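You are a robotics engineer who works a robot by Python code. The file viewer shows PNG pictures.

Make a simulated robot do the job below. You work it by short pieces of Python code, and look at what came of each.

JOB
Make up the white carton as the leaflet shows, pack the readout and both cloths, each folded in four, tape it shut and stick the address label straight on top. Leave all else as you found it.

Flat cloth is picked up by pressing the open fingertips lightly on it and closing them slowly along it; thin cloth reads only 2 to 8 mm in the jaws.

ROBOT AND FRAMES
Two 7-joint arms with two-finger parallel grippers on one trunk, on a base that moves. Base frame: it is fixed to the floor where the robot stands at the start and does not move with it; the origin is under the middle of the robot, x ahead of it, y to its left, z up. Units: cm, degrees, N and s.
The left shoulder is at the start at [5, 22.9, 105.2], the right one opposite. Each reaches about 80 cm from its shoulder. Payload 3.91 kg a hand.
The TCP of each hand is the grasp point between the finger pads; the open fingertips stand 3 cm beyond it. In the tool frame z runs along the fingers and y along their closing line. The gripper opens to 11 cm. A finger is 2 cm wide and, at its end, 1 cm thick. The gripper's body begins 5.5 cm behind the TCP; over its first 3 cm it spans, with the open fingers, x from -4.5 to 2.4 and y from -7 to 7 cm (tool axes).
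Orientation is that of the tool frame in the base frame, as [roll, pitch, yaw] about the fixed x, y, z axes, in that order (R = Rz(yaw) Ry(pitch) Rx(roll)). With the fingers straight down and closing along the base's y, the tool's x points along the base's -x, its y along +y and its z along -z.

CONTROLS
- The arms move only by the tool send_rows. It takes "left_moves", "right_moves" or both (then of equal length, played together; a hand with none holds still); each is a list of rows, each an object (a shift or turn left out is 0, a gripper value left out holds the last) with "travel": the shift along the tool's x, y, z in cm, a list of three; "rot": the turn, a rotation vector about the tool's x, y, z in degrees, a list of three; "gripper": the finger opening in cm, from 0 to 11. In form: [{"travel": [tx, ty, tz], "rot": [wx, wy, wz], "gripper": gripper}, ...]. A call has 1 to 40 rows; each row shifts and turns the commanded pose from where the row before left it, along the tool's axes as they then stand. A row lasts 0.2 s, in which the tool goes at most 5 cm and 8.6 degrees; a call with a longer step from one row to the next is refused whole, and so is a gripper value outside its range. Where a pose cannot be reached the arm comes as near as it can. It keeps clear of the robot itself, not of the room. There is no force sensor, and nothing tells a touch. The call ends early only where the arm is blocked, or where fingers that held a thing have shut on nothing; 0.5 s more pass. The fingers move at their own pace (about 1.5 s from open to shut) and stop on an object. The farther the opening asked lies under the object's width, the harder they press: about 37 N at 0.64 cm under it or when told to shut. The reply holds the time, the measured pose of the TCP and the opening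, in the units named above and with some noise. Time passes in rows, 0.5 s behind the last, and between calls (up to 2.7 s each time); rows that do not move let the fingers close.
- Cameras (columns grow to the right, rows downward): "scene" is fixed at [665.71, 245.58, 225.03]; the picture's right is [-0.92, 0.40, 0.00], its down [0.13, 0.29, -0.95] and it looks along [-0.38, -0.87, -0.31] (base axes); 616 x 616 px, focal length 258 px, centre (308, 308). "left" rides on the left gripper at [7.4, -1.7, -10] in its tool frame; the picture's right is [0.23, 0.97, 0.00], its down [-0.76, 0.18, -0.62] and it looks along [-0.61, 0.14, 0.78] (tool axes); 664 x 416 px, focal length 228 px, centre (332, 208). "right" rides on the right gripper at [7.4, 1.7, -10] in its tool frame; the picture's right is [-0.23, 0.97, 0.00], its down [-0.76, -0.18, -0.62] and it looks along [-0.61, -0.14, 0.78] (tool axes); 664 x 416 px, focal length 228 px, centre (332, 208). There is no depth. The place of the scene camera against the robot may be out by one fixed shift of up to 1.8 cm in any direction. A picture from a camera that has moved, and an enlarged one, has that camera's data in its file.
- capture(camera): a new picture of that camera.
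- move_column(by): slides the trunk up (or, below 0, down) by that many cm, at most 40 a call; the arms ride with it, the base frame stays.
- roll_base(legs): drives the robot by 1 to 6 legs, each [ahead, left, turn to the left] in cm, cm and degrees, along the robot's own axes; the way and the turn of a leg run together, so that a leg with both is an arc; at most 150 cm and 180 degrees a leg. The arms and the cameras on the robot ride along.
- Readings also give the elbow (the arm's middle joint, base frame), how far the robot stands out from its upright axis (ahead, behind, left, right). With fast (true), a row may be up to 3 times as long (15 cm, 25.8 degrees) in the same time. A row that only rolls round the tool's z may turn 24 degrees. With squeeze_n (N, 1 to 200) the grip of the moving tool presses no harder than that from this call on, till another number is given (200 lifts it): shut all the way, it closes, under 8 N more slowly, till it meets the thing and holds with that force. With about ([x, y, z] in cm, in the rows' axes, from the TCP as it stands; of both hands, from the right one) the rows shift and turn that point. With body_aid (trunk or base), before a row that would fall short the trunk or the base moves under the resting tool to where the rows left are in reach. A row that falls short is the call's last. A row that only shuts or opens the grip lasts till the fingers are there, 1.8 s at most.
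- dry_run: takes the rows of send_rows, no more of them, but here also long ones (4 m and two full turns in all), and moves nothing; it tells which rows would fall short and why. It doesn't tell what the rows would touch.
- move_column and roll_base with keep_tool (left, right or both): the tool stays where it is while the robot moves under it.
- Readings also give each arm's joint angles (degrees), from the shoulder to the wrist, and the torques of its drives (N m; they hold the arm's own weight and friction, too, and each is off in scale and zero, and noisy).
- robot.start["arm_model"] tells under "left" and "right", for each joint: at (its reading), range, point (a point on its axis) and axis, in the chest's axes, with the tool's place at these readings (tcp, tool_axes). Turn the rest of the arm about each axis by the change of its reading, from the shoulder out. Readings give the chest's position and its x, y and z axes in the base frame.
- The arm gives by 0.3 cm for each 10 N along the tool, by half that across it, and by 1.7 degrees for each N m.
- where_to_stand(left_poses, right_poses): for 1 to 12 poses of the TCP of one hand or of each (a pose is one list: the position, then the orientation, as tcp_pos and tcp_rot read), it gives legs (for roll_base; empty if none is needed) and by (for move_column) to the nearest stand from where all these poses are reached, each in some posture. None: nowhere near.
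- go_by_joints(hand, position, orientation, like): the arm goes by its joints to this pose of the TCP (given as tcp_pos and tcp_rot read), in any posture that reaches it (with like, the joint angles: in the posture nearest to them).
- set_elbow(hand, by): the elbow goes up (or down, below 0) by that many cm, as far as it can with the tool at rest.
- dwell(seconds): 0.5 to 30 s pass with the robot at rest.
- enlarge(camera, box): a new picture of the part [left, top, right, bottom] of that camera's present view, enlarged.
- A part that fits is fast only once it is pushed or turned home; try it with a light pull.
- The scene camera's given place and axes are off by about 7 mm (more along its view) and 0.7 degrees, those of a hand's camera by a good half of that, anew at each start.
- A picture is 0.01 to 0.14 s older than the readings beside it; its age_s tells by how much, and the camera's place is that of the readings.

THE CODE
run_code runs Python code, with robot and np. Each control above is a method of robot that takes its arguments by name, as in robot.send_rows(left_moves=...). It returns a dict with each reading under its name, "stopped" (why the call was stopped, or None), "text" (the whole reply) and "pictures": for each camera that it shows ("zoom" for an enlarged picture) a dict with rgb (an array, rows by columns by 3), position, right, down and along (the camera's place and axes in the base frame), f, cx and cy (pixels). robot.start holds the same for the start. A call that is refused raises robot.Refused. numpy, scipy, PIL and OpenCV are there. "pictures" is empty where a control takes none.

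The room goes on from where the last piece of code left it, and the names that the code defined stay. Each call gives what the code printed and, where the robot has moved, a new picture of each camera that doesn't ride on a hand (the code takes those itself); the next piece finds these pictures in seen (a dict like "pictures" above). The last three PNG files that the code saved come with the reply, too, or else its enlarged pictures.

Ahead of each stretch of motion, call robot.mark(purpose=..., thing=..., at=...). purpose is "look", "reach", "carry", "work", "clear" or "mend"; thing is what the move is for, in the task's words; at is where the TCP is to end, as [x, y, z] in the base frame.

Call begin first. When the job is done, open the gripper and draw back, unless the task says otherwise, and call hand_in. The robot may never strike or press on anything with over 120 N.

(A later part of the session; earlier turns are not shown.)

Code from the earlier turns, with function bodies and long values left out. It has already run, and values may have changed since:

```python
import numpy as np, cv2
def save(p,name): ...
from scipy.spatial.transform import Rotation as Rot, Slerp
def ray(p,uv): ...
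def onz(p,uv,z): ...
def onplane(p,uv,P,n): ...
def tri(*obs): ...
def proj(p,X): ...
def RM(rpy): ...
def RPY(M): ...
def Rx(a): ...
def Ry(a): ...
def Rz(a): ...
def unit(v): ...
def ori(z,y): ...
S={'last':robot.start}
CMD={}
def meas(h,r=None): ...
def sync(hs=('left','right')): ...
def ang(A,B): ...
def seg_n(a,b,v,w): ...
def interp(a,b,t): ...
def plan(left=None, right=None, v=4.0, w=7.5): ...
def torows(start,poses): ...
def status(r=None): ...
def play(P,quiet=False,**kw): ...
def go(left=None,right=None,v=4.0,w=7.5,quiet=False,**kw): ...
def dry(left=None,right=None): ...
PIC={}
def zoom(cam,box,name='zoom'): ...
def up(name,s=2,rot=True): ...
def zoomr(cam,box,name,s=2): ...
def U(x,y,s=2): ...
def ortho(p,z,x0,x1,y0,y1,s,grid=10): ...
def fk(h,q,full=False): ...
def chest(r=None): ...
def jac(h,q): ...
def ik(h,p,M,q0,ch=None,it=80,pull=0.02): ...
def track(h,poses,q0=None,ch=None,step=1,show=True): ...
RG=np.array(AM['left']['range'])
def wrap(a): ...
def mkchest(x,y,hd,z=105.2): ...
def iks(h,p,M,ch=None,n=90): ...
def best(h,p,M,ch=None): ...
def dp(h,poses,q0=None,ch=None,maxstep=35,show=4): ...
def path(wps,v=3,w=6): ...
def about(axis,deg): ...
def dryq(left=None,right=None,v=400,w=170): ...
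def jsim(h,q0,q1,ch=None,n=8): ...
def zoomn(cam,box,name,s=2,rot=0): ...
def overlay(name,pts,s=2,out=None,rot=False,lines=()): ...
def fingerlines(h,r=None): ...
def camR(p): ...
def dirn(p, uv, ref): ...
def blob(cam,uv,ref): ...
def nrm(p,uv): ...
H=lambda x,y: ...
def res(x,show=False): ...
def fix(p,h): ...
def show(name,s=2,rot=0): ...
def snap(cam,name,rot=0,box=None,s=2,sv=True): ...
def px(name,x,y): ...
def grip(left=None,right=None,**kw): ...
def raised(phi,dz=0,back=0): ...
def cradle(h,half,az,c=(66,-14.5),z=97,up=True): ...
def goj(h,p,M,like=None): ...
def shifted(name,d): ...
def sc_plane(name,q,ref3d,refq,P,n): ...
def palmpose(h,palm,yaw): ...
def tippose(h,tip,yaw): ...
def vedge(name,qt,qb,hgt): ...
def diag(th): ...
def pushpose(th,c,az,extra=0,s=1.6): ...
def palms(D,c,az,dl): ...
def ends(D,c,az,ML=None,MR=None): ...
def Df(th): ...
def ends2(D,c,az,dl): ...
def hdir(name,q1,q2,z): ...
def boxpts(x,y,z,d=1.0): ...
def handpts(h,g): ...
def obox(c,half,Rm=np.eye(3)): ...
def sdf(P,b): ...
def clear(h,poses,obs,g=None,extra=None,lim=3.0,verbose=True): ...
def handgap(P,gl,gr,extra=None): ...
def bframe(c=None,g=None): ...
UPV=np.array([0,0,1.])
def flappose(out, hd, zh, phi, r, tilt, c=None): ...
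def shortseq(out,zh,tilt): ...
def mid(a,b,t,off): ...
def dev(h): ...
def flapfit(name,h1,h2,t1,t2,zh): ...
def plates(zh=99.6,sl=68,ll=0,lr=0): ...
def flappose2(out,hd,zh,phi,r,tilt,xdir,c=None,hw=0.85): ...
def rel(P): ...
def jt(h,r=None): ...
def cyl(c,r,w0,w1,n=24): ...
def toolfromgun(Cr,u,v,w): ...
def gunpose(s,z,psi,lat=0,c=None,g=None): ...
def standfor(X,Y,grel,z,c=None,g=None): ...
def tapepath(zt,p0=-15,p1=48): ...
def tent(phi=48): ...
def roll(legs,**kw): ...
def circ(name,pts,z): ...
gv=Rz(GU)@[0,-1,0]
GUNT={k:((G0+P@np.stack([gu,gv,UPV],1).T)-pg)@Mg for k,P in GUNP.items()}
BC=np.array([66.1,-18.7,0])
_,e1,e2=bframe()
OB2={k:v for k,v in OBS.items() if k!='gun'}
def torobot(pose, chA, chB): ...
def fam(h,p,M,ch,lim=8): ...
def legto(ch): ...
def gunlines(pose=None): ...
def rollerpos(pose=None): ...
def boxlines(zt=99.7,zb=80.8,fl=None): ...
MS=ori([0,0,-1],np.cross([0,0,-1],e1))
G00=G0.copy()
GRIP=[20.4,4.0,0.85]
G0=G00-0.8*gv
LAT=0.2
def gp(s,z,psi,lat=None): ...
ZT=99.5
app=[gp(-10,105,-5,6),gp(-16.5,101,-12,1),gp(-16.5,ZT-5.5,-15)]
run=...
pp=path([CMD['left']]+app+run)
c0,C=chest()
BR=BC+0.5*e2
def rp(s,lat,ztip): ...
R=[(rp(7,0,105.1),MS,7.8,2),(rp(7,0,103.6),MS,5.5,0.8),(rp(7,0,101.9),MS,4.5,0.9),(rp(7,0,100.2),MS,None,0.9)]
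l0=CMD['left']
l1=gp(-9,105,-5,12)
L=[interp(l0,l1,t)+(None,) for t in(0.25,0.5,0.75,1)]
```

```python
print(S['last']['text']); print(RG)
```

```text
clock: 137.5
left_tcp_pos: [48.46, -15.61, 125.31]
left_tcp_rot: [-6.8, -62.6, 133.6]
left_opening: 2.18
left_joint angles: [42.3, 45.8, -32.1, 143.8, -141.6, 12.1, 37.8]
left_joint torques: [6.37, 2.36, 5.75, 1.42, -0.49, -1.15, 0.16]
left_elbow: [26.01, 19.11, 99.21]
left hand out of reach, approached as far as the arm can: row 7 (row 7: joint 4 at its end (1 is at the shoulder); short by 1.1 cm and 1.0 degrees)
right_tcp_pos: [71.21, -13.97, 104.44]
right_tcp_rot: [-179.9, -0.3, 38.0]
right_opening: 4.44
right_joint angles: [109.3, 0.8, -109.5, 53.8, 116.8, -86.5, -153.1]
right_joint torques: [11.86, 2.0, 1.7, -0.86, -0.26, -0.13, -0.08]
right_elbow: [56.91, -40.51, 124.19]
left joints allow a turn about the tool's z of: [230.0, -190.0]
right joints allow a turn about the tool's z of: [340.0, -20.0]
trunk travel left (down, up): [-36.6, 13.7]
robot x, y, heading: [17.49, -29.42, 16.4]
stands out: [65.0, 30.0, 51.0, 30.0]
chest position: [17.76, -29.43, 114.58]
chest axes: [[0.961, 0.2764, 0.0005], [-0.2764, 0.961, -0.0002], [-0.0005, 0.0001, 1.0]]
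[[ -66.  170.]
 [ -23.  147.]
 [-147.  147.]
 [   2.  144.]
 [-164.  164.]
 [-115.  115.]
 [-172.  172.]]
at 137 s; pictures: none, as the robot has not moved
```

```python
import re
def play(P,quiet=False,**kw):
    n=len(next(iter(P.values())))
    for i in range(0,n,40):
        a={h+'_moves':torows(CMD[h],P[h][i:i+40]) for h in P}
        r=robot.send_rows(**a,**kw);S['last']=r
        for h in P: CMD[h]=P[h][min(n,i+40)-1][:2]
        if r['stopped']:
            print('STOPPED',r['text']);status();sync(list(P));return False
        m=re.findall(r'(left|right) hand out of reach[^\n]*?row (\d+)([^\n]*)',r['text'])
        if m:
            k=min(int(x[1]) for x in m);print('SHORT',m,'of',n)
            for h in P: CMD[h]=P[h][i+k-1][:2]
            status();return False
    if not quiet: status()
    return True
CMD['right']=(rp(7,0,101.05),MS)
c7=interp(l0,l1,7/8);CMD['left']=c7;status()
print(rel(rollerpos()),rel(rollerpos(c7)))
sync(['left'])
app=[gp(-8,104.5,-5,7),gp(-11.5,103.5,-8,1.5),gp(-15.7,101,-10),gp(-15.7,ZT-5.5,-10)]
run=[gp(-14.3,ZT-5.5,-10),gp(-14.3,ZT,-10),gp(-13,ZT+1.2,-10),gp(-4,ZT+1.2,-8),gp(8,ZT+1.2,40),gp(13.2,ZT+1.2,50),gp(14.3,ZT,50),gp(14.3,ZT-5.5,50),gp(14.3,ZT-5.5,25)]
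dryq(left=[(p,M,None) for p,M in app+run],v=3,w=7)
for p,M in app+run[:3]:
    Q,E,mg=iks('left',p,M);print(np.round(Q[mg.argmax()]),mg.max())
```

```text
left [ 48.46 -15.61 125.31] [ -6.8 -62.6 133.6] open 2.18 | off cmd [0.7  0.63 0.14] 0.8 | q [42.3, 45.8, -32.1, 143.8, -141.6, 12.1, 37.8] elbow [26.01, 19.11, 99.21]
right [ 71.21 -13.97 104.44] [-179.9   -0.3   38. ] open 4.44 | off cmd [-0.1   0.03  0.39] 0.3 | q [109.3, 0.8, -109.5, 53.8, 116.8, -86.5, -153.1] elbow [56.91, -40.51, 124.19]
t 137.5 base [17.49, -29.42, 16.4] chest [17.76, -29.43, 114.58] stopped None
[ -6.9   12.32 105.16] [ -7.62  12.37 105.07]
DRY: left hand would fall short: row 20, 21, 22, 23, 24, 25, 26, 27, 28, 29, 30, 31, 32 (row 20: the arm would meet the other arm; short by 1.2 cm and 2.0 degrees; another posture of the arm reaches the last pose; with body_aid the robot looks for a place from which the rows are in reach)
[  38.   23.  -33.  140.   44.  -26. -166.] 3.5436766984028623
[  38.   11.  -45.  138.   26.  -30. -165.] 6.369192581914064
[  31.    6.  -54.  140.   14.  -30. -167.] 4.476661018744267
[ 11.   7. -51. 136.  42. -21. 151.] 7.9534328978487565
[ 10.   5. -47. 135.  52. -24. 142.] 9.098829406577437
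[  32.   11.  -54.  138.   14.  -25. -164.] 6.096011038202448
[  35.   11.  -52.  137.   17.  -25. -164.] 6.986884271038235
at 137 s; pictures: scene
```

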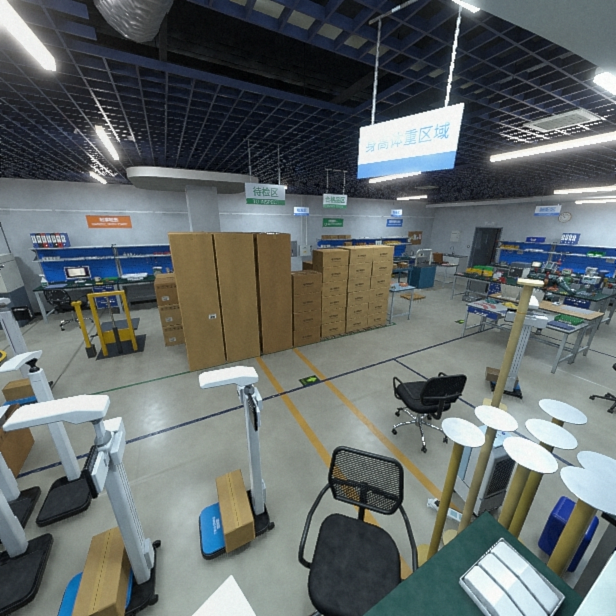

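```python
robot.mark(purpose='work',thing='tape gun, to the near end wall of the carton',at=[float(x) for x in app[2][0]])
go(left=[app[0]+(None,),app[1]+(None,),gp(-16.3,101.5,-10)+(None,)],right=[(rp(7,0,99.55),MS,None)],v=3)
print(rel(rollerpos()))
snap('right','R38',0);snap('scene','S11',0,box=[520,275,570,325],s=1)
```

```text
left [ 46.91 -32.49 120.82] [-21.6 -61.6 147.3] open 2.18 | off cmd [ 0.2   0.02 -0.08] 0.4 | q [22.5, -2.2, -48.8, 139.9, -153.8, 36.3, -6.8] elbow [29.58, -5.0, 86.6]
right [ 71.24 -14.03 102.99] [-179.9   -0.2   37.9] open 4.4 | off cmd [-0.07 -0.03  0.44] 0.2 | q [107.9, 1.0, -110.0, 54.6, 116.0, -85.0, -152.5] elbow [57.11, -40.61, 123.6]
t 140.2 base [17.49, -29.42, 16.4] chest [17.75, -29.48, 114.66] stopped None
[-16.1    0.22 101.43]
at 140 s; pictures: scene, R38.png, S11.png
```

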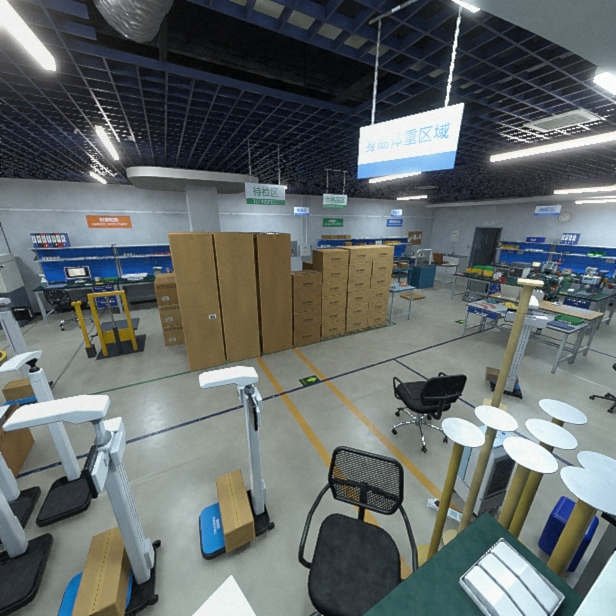

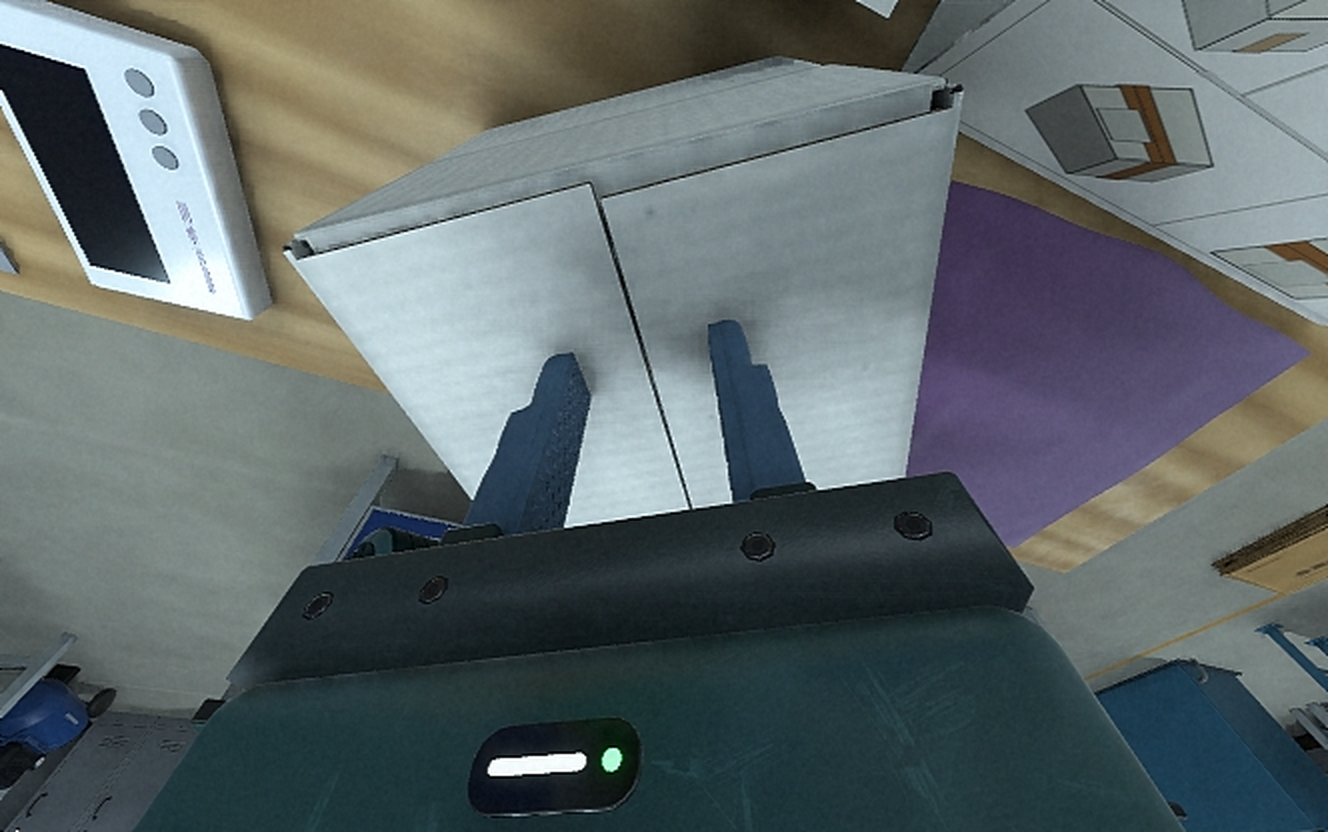

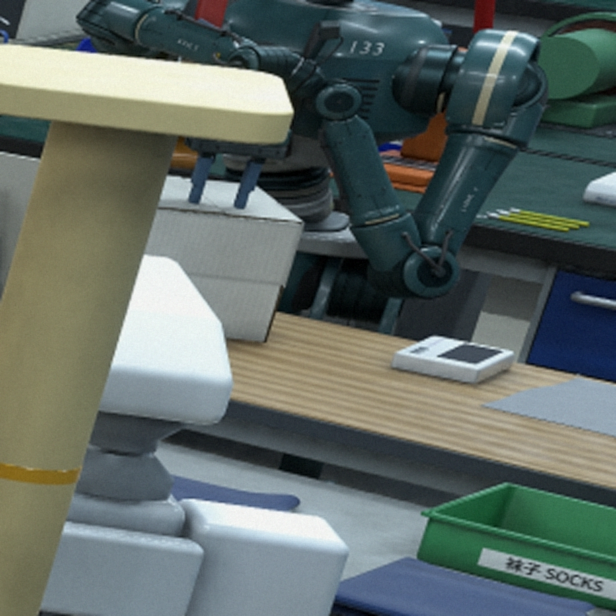

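```python
sync(['left'])
def gdev():
    a=rel(rollerpos());b=rel(rollerpos(CMD['left']));rv=np.degrees(Rot.from_matrix(meas('left')[1]@CMD['left'][1].T).as_rotvec())
    print('roller',a,'dev',a-b,'rot about e1,e2,z',np.round([rv@e1,rv@e2,rv[2]],2),'torq',S['last']['left_joint torques'])
gdev()
go(left=[gp(-15.9,ZT-5.5,-10)+(None,),gp(-14.0,ZT-5.5,-10)+(None,1.0)],v=3)
gdev()
snap('right','R39',0,sv=False)
print(np.abs(PIC['R39']['rgb'].astype(float)-PIC['R38']['rgb']).mean())
```

```text
roller [-16.1    0.22 101.43] dev [0. 0. 0.] rot about e1,e2,z [0. 0. 0.] torq [4.72, -6.4, 2.74, 3.55, -0.39, -1.69, 0.15]
left [ 48.44 -31.06 113.39] [-19.4 -61.7 145.4] open 2.18 | off cmd [-0.09  0.04 -0.01] 1.0 | q [16.4, 11.0, -51.1, 134.9, -141.8, 17.3, -18.8] elbow [24.59, 0.88, 85.41]
right [ 71.24 -14.02 102.99] [-179.9   -0.3   37.9] open 4.4 | off cmd [-0.07 -0.02  0.44] 0.3 | q [108.0, 1.0, -110.0, 54.6, 116.0, -85.0, -152.6] elbow [57.09, -40.61, 123.51]
t 141.7 base [17.48, -29.42, 16.4] chest [17.71, -29.49, 114.57] stopped None
roller [-14.36   0.33  93.87] dev [-0.36  0.13 -0.13] rot about e1,e2,z [0.07 0.94 0.19] torq [4.51, -4.38, 3.97, 4.33, -0.98, -1.8, -0.21]
3.7525715844145813
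at 142 s; pictures: scene
```

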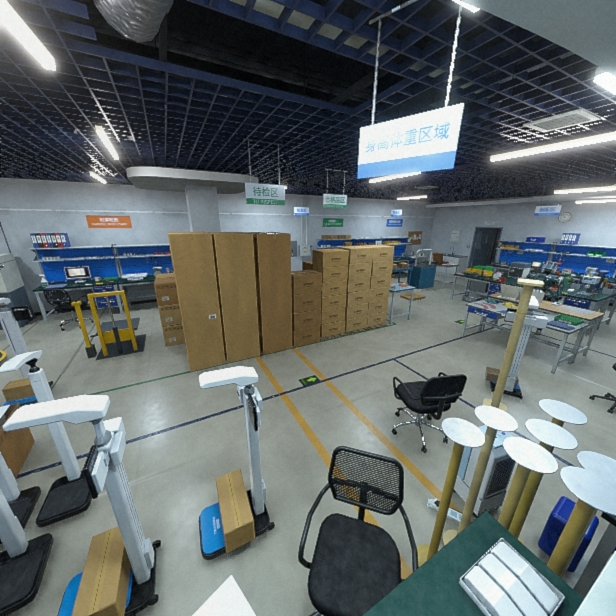

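```python
robot.mark(purpose='work',thing='tape, along the bottom seam',at=[float(x) for x in gp(-11.5,100.55,-10)[0]])
W=[gp(-13.6,ZT-5.5,-10)+(None,1.0),gp(-13.6,ZT-2.5,-10)+(None,1.0)]
go(left=W);gdev()
snap('right','R40',0,sv=False)
W=[gp(-13.6,99.0,-10)+(None,1.0),gp(-13.5,99.7,-10)+(None,1.0),gp(-13.05,100.35,-10)+(None,1.0),gp(-12.2,100.6,-10)+(None,1.0),gp(-11,100.6,-10)+(None,1.2)]
go(left=W);gdev()
snap('right','R41',0);snap('scene','S12',0,box=[520,275,570,325],s=1)
```

```text
left [ 48.75 -30.91 116.32] [-18.2 -61.8 144.1] open 2.18 | off cmd [-0.09 -0.06 -0.08] 1.5 | q [17.8, 5.8, -47.6, 136.5, -142.4, 24.8, -16.4] elbow [26.11, -1.5, 85.5]
right [ 71.28 -14.   102.99] [-179.9   -0.4   37.9] open 4.4 | off cmd [-0.03 -0.    0.44] 0.4 | q [108.0, 1.0, -110.0, 54.6, 116.0, -84.9, -152.6] elbow [57.09, -40.61, 123.51]
t 142.9 base [17.49, -29.42, 16.4] chest [17.72, -29.49, 114.61] stopped None
roller [-14.22   0.21  96.73] dev [-0.62  0.01 -0.27] rot about e1,e2,z [ 0.01  1.51 -0.06] torq [4.78, -4.48, 4.39, 3.89, -1.41, -1.84, -0.4]
left [ 50.87 -29.22 120.06] [-21.8 -61.2 147.7] open 2.18 | off cmd [-0.02  0.03  0.06] 0.5 | q [25.6, 3.7, -41.6, 135.1, -138.2, 30.3, -14.3] elbow [30.28, -1.3, 87.32]
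right [ 71.29 -14.   102.97] [-179.7   -0.3   37.9] open 4.44 | off cmd [-0.02 -0.    0.42] 0.4 | q [107.9, 1.0, -110.0, 54.6, 116.0, -84.9, -152.6] elbow [57.19, -40.61, 123.52]
t 144.7 base [17.49, -29.42, 16.4] chest [17.74, -29.47, 114.61] stopped None
roller [-10.89   0.27 100.71] dev [0.11 0.07 0.11] rot about e1,e2,z [-0.04 -0.31  0.38] torq [5.13, -4.83, 2.9, 3.53, -0.19, -1.36, 0.22]
at 145 s; pictures: scene, R41.png, S12.png
```

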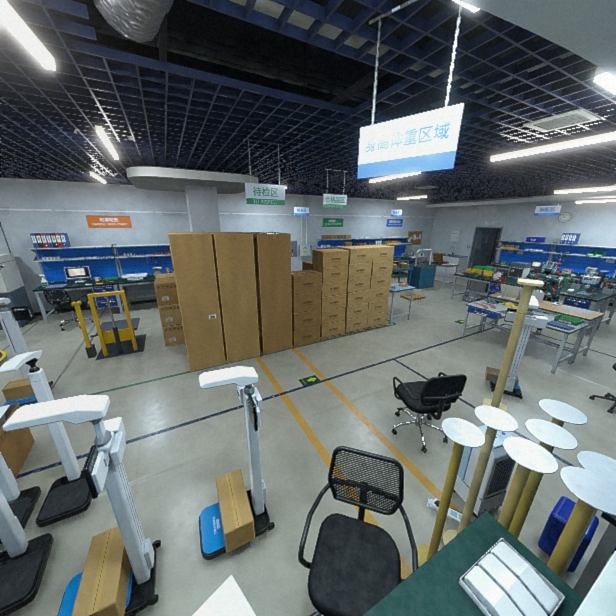

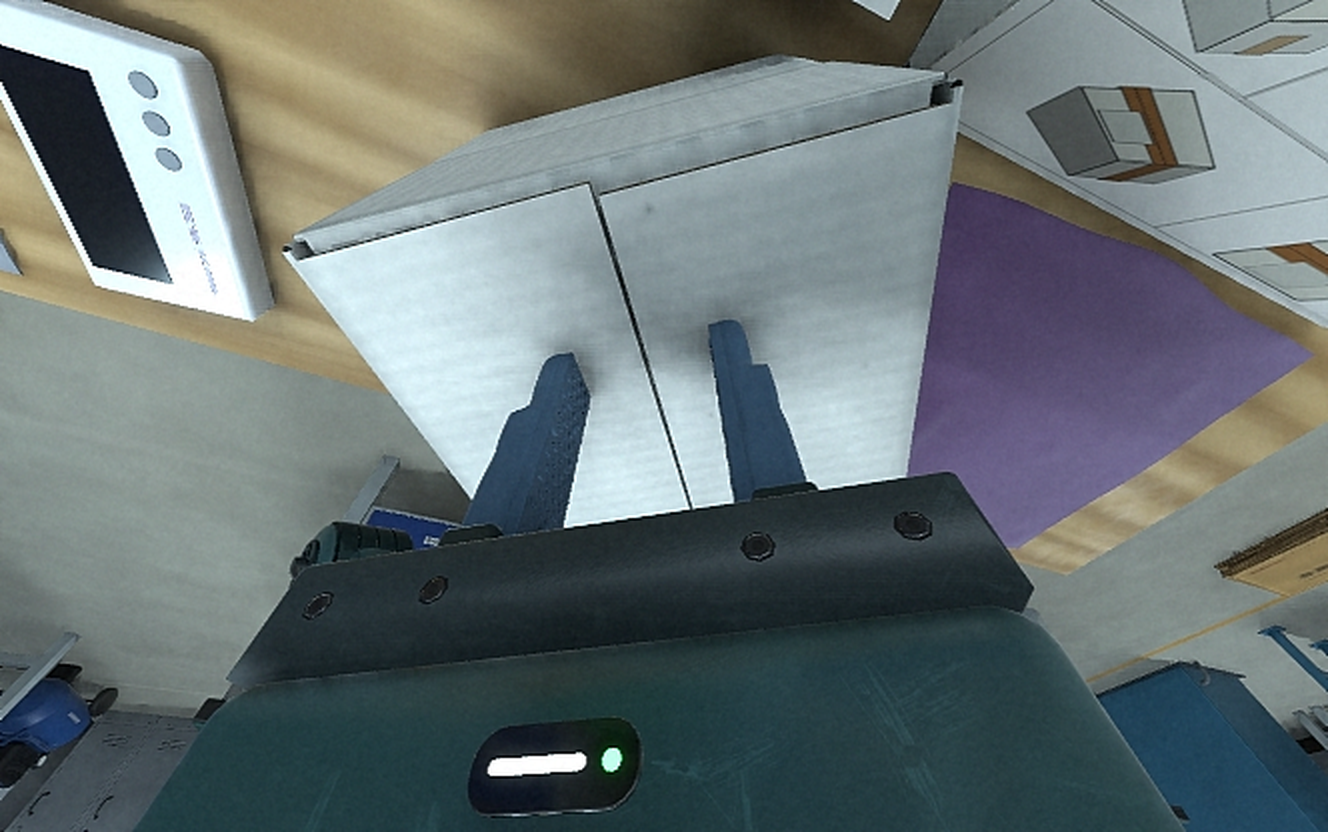

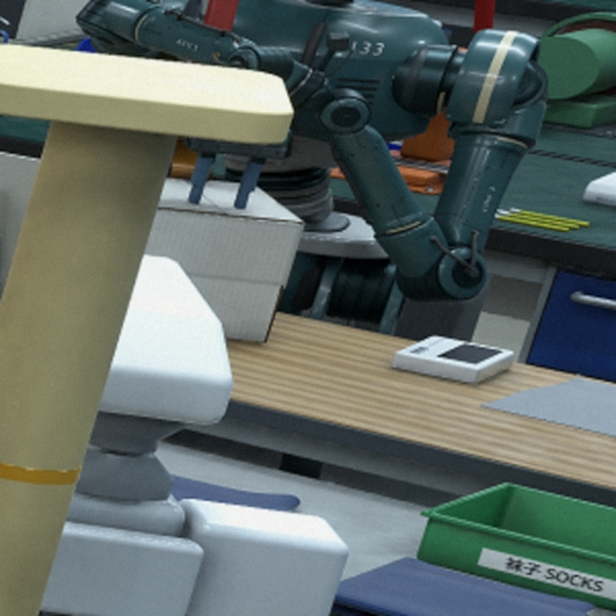

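```python
W=[gp(-10.8,100.25,-10)+(None,1.0),gp(-3.0,100.25,-10)+(None,1.6)]
P=plan(left=W,right=[(None,None,None)]);handgap(P,2.18,4.4,GUNT)
play(P);gdev()
snap('right','R42',0);snap('scene','S13',0,box=[520,275,570,325],s=1)
```

```text
hand to hand (4.8, 5)
left [ 57.07 -24.33 119.99] [-22.5 -60.6 148.3] open 2.18 | off cmd [-0.12 -0.    0.34] 1.0 | q [38.8, 18.6, -41.9, 124.2, -114.9, 14.8, -21.6] elbow [32.98, 7.69, 92.3]
right [ 71.28 -13.99 102.96] [-179.9   -0.4   37.9] open 4.44 | off cmd [-0.03  0.01  0.41] 0.4 | q [107.9, 1.0, -110.0, 54.6, 116.0, -84.8, -152.5] elbow [57.11, -40.6, 123.51]
t 146.2 base [17.49, -29.42, 16.4] chest [17.71, -29.47, 114.61] stopped None
roller [ -2.81   0.16 100.71] dev [ 0.19 -0.04  0.46] rot about e1,e2,z [-0.49 -0.83  0.37] torq [5.32, -0.59, 3.72, 2.12, -0.01, -0.5, 0.3]
at 146 s; pictures: scene, R42.png, S13.png
```

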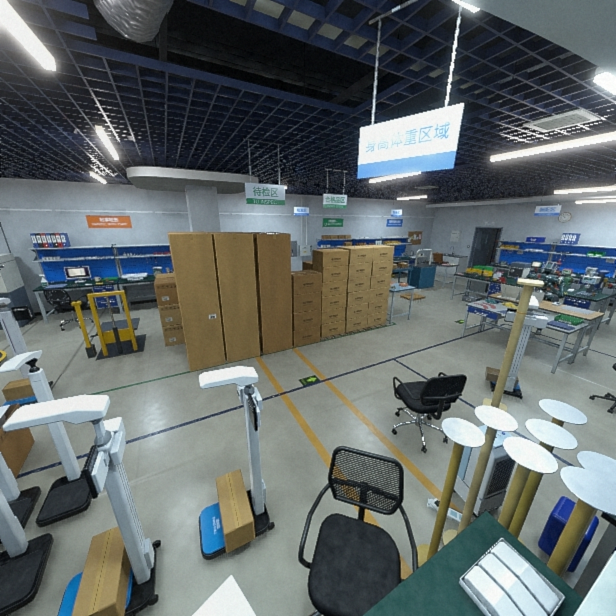

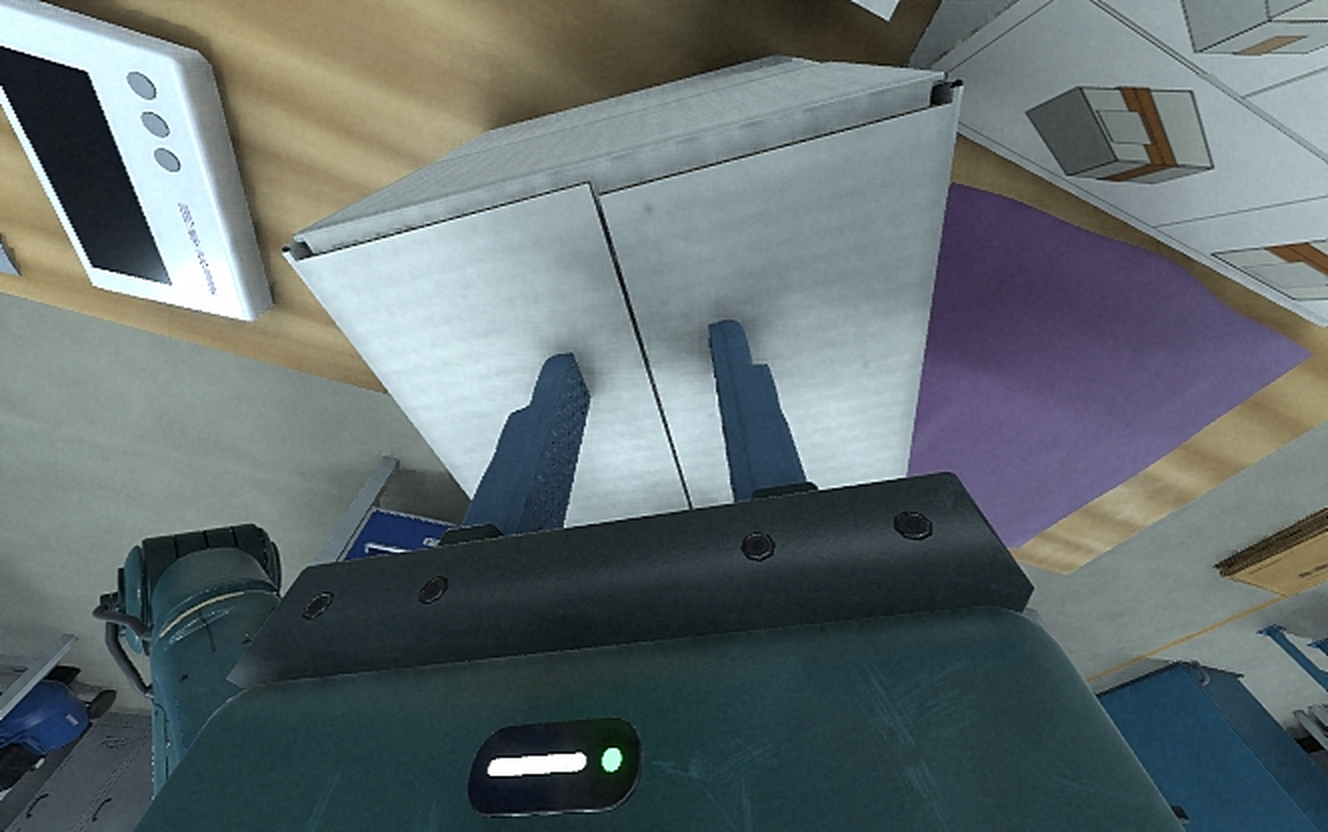

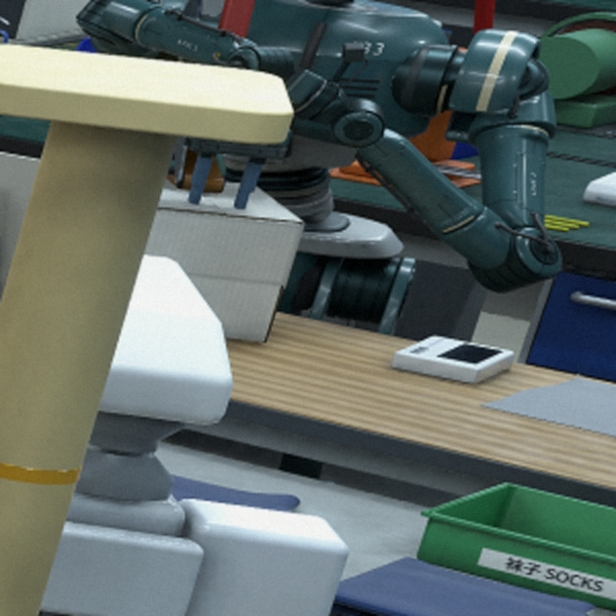

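```python
t=np.radians(30)
MB=ori(-UPV*np.cos(t)+e2*np.sin(t),e1)
if MB[:,0]@e2>0: MB=MB@Rz(180)
def brace(s,lat,z): return BR+s*e1+lat*e2+z*UPV-3*MB[:,2]-1.0*MB[:,0]
print(MB,rel(brace(2,-7,100)))
Mh=interp((np.zeros(3),MS),(np.zeros(3),MB),0.1)[1];Mh2=interp((np.zeros(3),MS),(np.zeros(3),MB),0.6)[1]
WR=[(rp(7.5,-0.3,102.5),MS,None,1.5),(rp(7.5,-6.5,103.5),interp((np.zeros(3),MS),(np.zeros(3),MB),0.35)[1],8.0),(brace(3,-7,102),MB,None),(brace(3,-7,99.7),MB,None,1.2)]
WL=[gp(-3.0,99.95,-10)+(None,)]
P=plan(left=WL,right=WR);handgap(P,2.18,8,GUNT);print(len(P['right']))
dryq(left=WL,right=WR,v=4,w=7.5)
runb=[gp(0,100.2,5),gp(8,100.2,40),gp(13.2,100.2,50),gp(14,ZT,50),gp(14,ZT-5.5,50),gp(14,ZT-5.5,25)]
pp=path([WL[0][:2]]+runb);handgap({'left':pp,'right':[WR[-1][:2]]*len(pp)},2.18,8,GUNT)
clear('right',P['right'],OB2)
```

```text
[[ 0.53 -0.79 -0.31]
 [-0.68 -0.62  0.39]
 [-0.5  -0.   -0.87]] [  2.    -7.13 103.1 ]
hand to hand (2.6, 18)
19
DRY: every row is in reach
hand to hand (2.5, 1)
right clearance all > 3 of 19
at 146 s; pictures: scene
```

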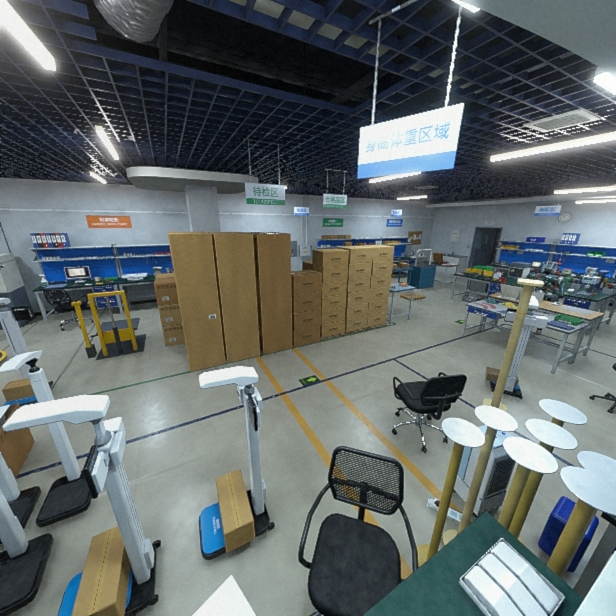

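```python
t=np.radians(35)
MB=ori(-UPV*np.cos(t)+e2*np.sin(t),e1)
if MB[:,0]@e2>0: MB=MB@Rz(180)
WR=[(rp(7.5,-0.3,102.5),MS,None,1.5),(rp(7.5,-6.5,103.5),interp((np.zeros(3),MS),(np.zeros(3),MB),0.35)[1],8.0),(brace(3,-7.3,102),MB,None),(brace(3,-7.3,99.75),MB,None,1.2)]
robot.mark(purpose='work',thing='carton, bracing it beside the seam',at=[float(x) for x in WR[-1][0]])
go(left=WL,right=WR);gdev()
snap('right','R43',0);snap('scene','S14',0,box=[520,275,570,325],s=1)
```

```text
left [ 57.05 -24.36 119.89] [-23.7 -60.4 149. ] open 2.18 | off cmd [-0.14 -0.03  0.54] 1.5 | q [39.9, 19.8, -43.0, 123.9, -113.2, 13.5, -22.8] elbow [33.11, 8.41, 92.8]
right [ 73.09 -23.02 103.15] [-179.5   35.1  -51.7] open 7.96 | off cmd [-0.12 -0.1   0.37] 0.4 | q [102.3, 25.8, -105.8, 62.3, 139.4, -79.3, -82.1] elbow [59.31, -53.6, 120.2]
t 150.4 base [17.49, -29.42, 16.4] chest [17.68, -29.48, 114.57] stopped None
roller [ -2.65   0.11 100.7 ] dev [ 0.35 -0.09  0.75] rot about e1,e2,z [-0.47 -1.45  0.02] torq [4.55, -0.02, 3.37, 1.18, 0.18, 0.15, 0.6]
at 150 s; pictures: scene, R43.png, S14.png
```

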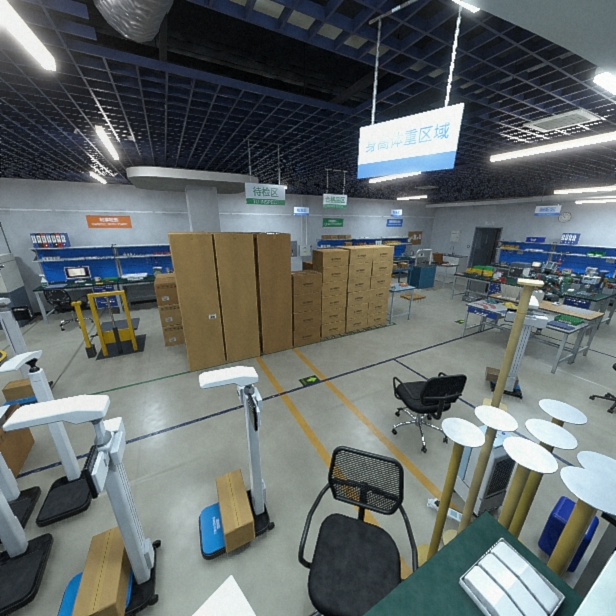

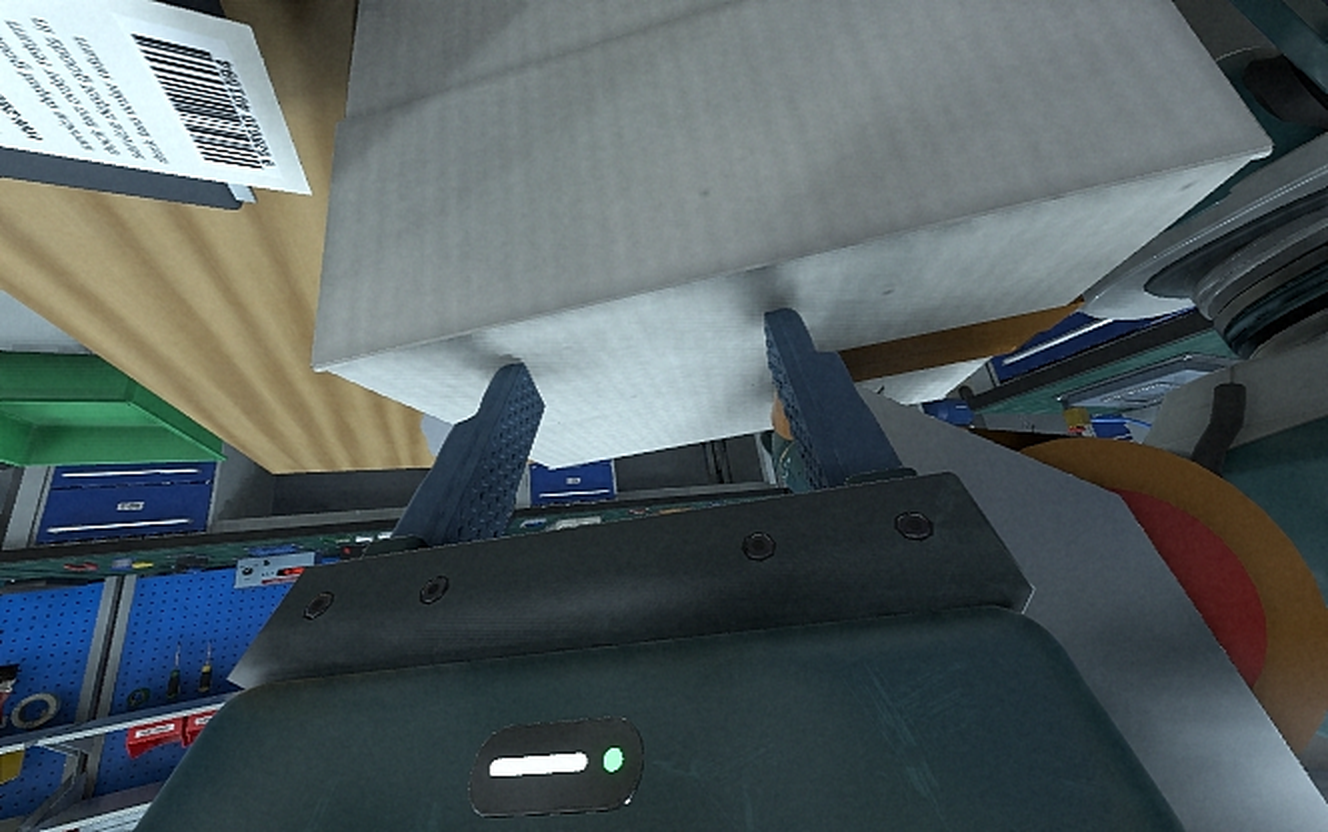

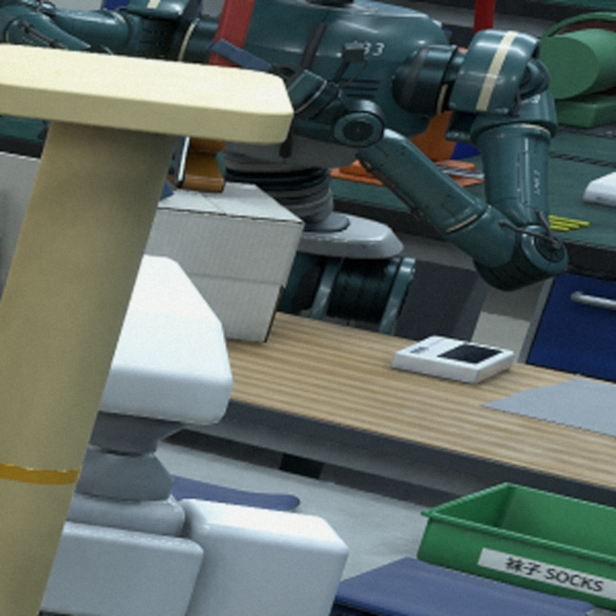

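```python
snap('right','R43z',180,box=[380,110,600,240],s=2)
print(rel(onz(*px('R43',1270,150),100)),rel(onz(*px('R43',314,368),100)),rel(onz(*px('R43',550,468),100)))
for q in [(840,352),(1068,304),(853,381),(1003,354),(965,395)]: print(q,rel(onz(*px('R43',*q),100)))
```

```text
[-12.22  -9.68 100.  ] [ 13.05  -8.99 100.  ] [ 13.7   10.17 100.  ]
(840, 352) [ -4.27  -2.19 100.  ]
(1068, 304) [-12.19  -2.86 100.  ]
(853, 381) [ -5.6    1.93 100.  ]
(1003, 354) [-12.2    1.74 100.  ]
(965, 395) [-13.3    8.39 100.  ]
at 150 s; pictures: R43z.png
```

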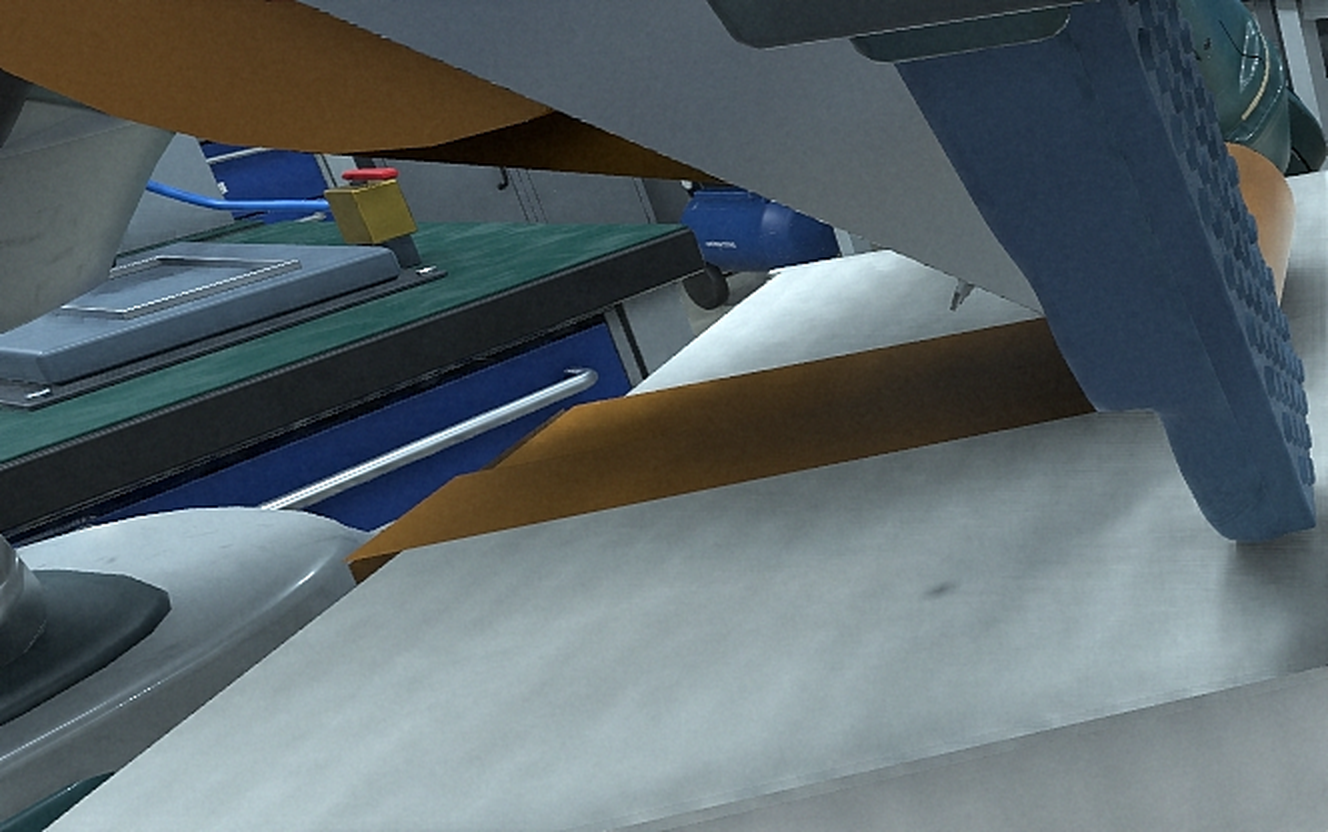

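```python
W=[gp(1,100.1,8)+(None,1.5),gp(6,100.1,32)+(None,2.5),gp(11.5,100.05,54)+(None,2.5)]
rest=[gp(13.1,99.95,54),gp(13.7,98.8,54),gp(13.7,94,54),gp(13.7,94,25)]
dryq(left=W+[x+(None,) for x in rest],v=3,w=5)
clear('left',path([w[:2] for w in W]+rest),OB2,extra=GUNT)
W2=[gp(s,100.1-0.05*(s>8),-10+(s+3)/14.5*64)+(None,3) for s in np.linspace(-3,11.5,14)[1:]]
robot.mark(purpose='work',thing='tape, along the bottom seam',at=[float(x) for x in W2[-1][0]])
go(left=W2);gdev()
snap('right','R44',180);snap('scene','S15',0,box=[520,275,570,325],s=1)
```

```text
DRY: every row is in reach
left clearance all > 3 of 20
left [ 85.63  -2.   115.33] [ 71.8 -31.3  70.3] open 2.18 | off cmd [-0.04  0.08  0.05] 0.3 | q [60.0, 11.2, -26.6, 58.6, -67.3, 27.5, -15.4] elbow [41.22, 6.5, 100.79]
right [ 73.09 -23.02 103.13] [-179.3   35.1  -51.6] open 7.94 | off cmd [-0.12 -0.1   0.35] 0.6 | q [102.4, 26.0, -105.8, 62.7, 139.3, -79.1, -82.1] elbow [59.29, -53.69, 120.22]
t 153.4 base [17.49, -29.42, 16.4] chest [17.73, -29.46, 114.54] stopped None
roller [ 11.45   0.23 100.17] dev [-0.05  0.03  0.12] rot about e1,e2,z [-0.11  0.26  0.13] torq [12.9, 0.23, 4.05, 4.98, 0.22, -0.48, 0.13]
at 153 s; pictures: scene, R44.png, S15.png
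```

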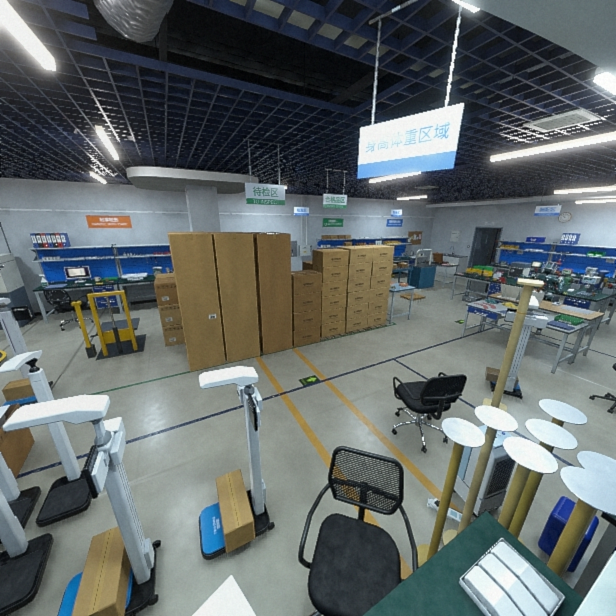

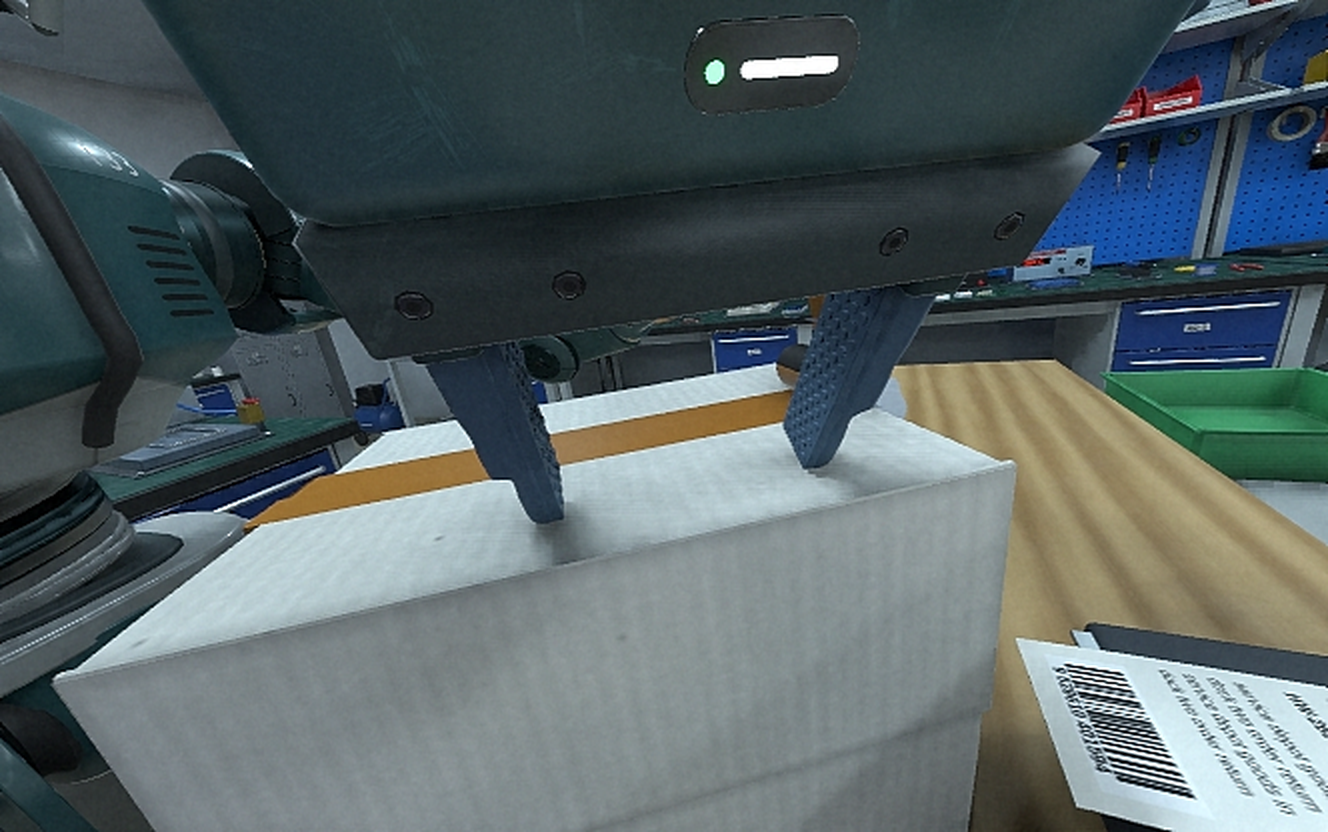

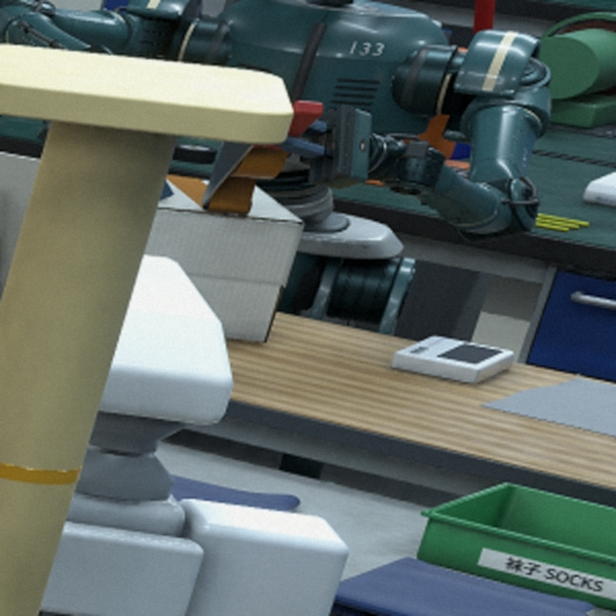

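```python
snap('right','R44z',0,box=[200,190,320,260],s=2)
overlay('R44z',[],s=2,out='o1',rot=True,lines=gunlines())
snap('scene','S15z',0,box=[530,283,550,303],s=1)
```

```text
at 153 s; pictures: R44z.png, o1.png, S15z.png
```

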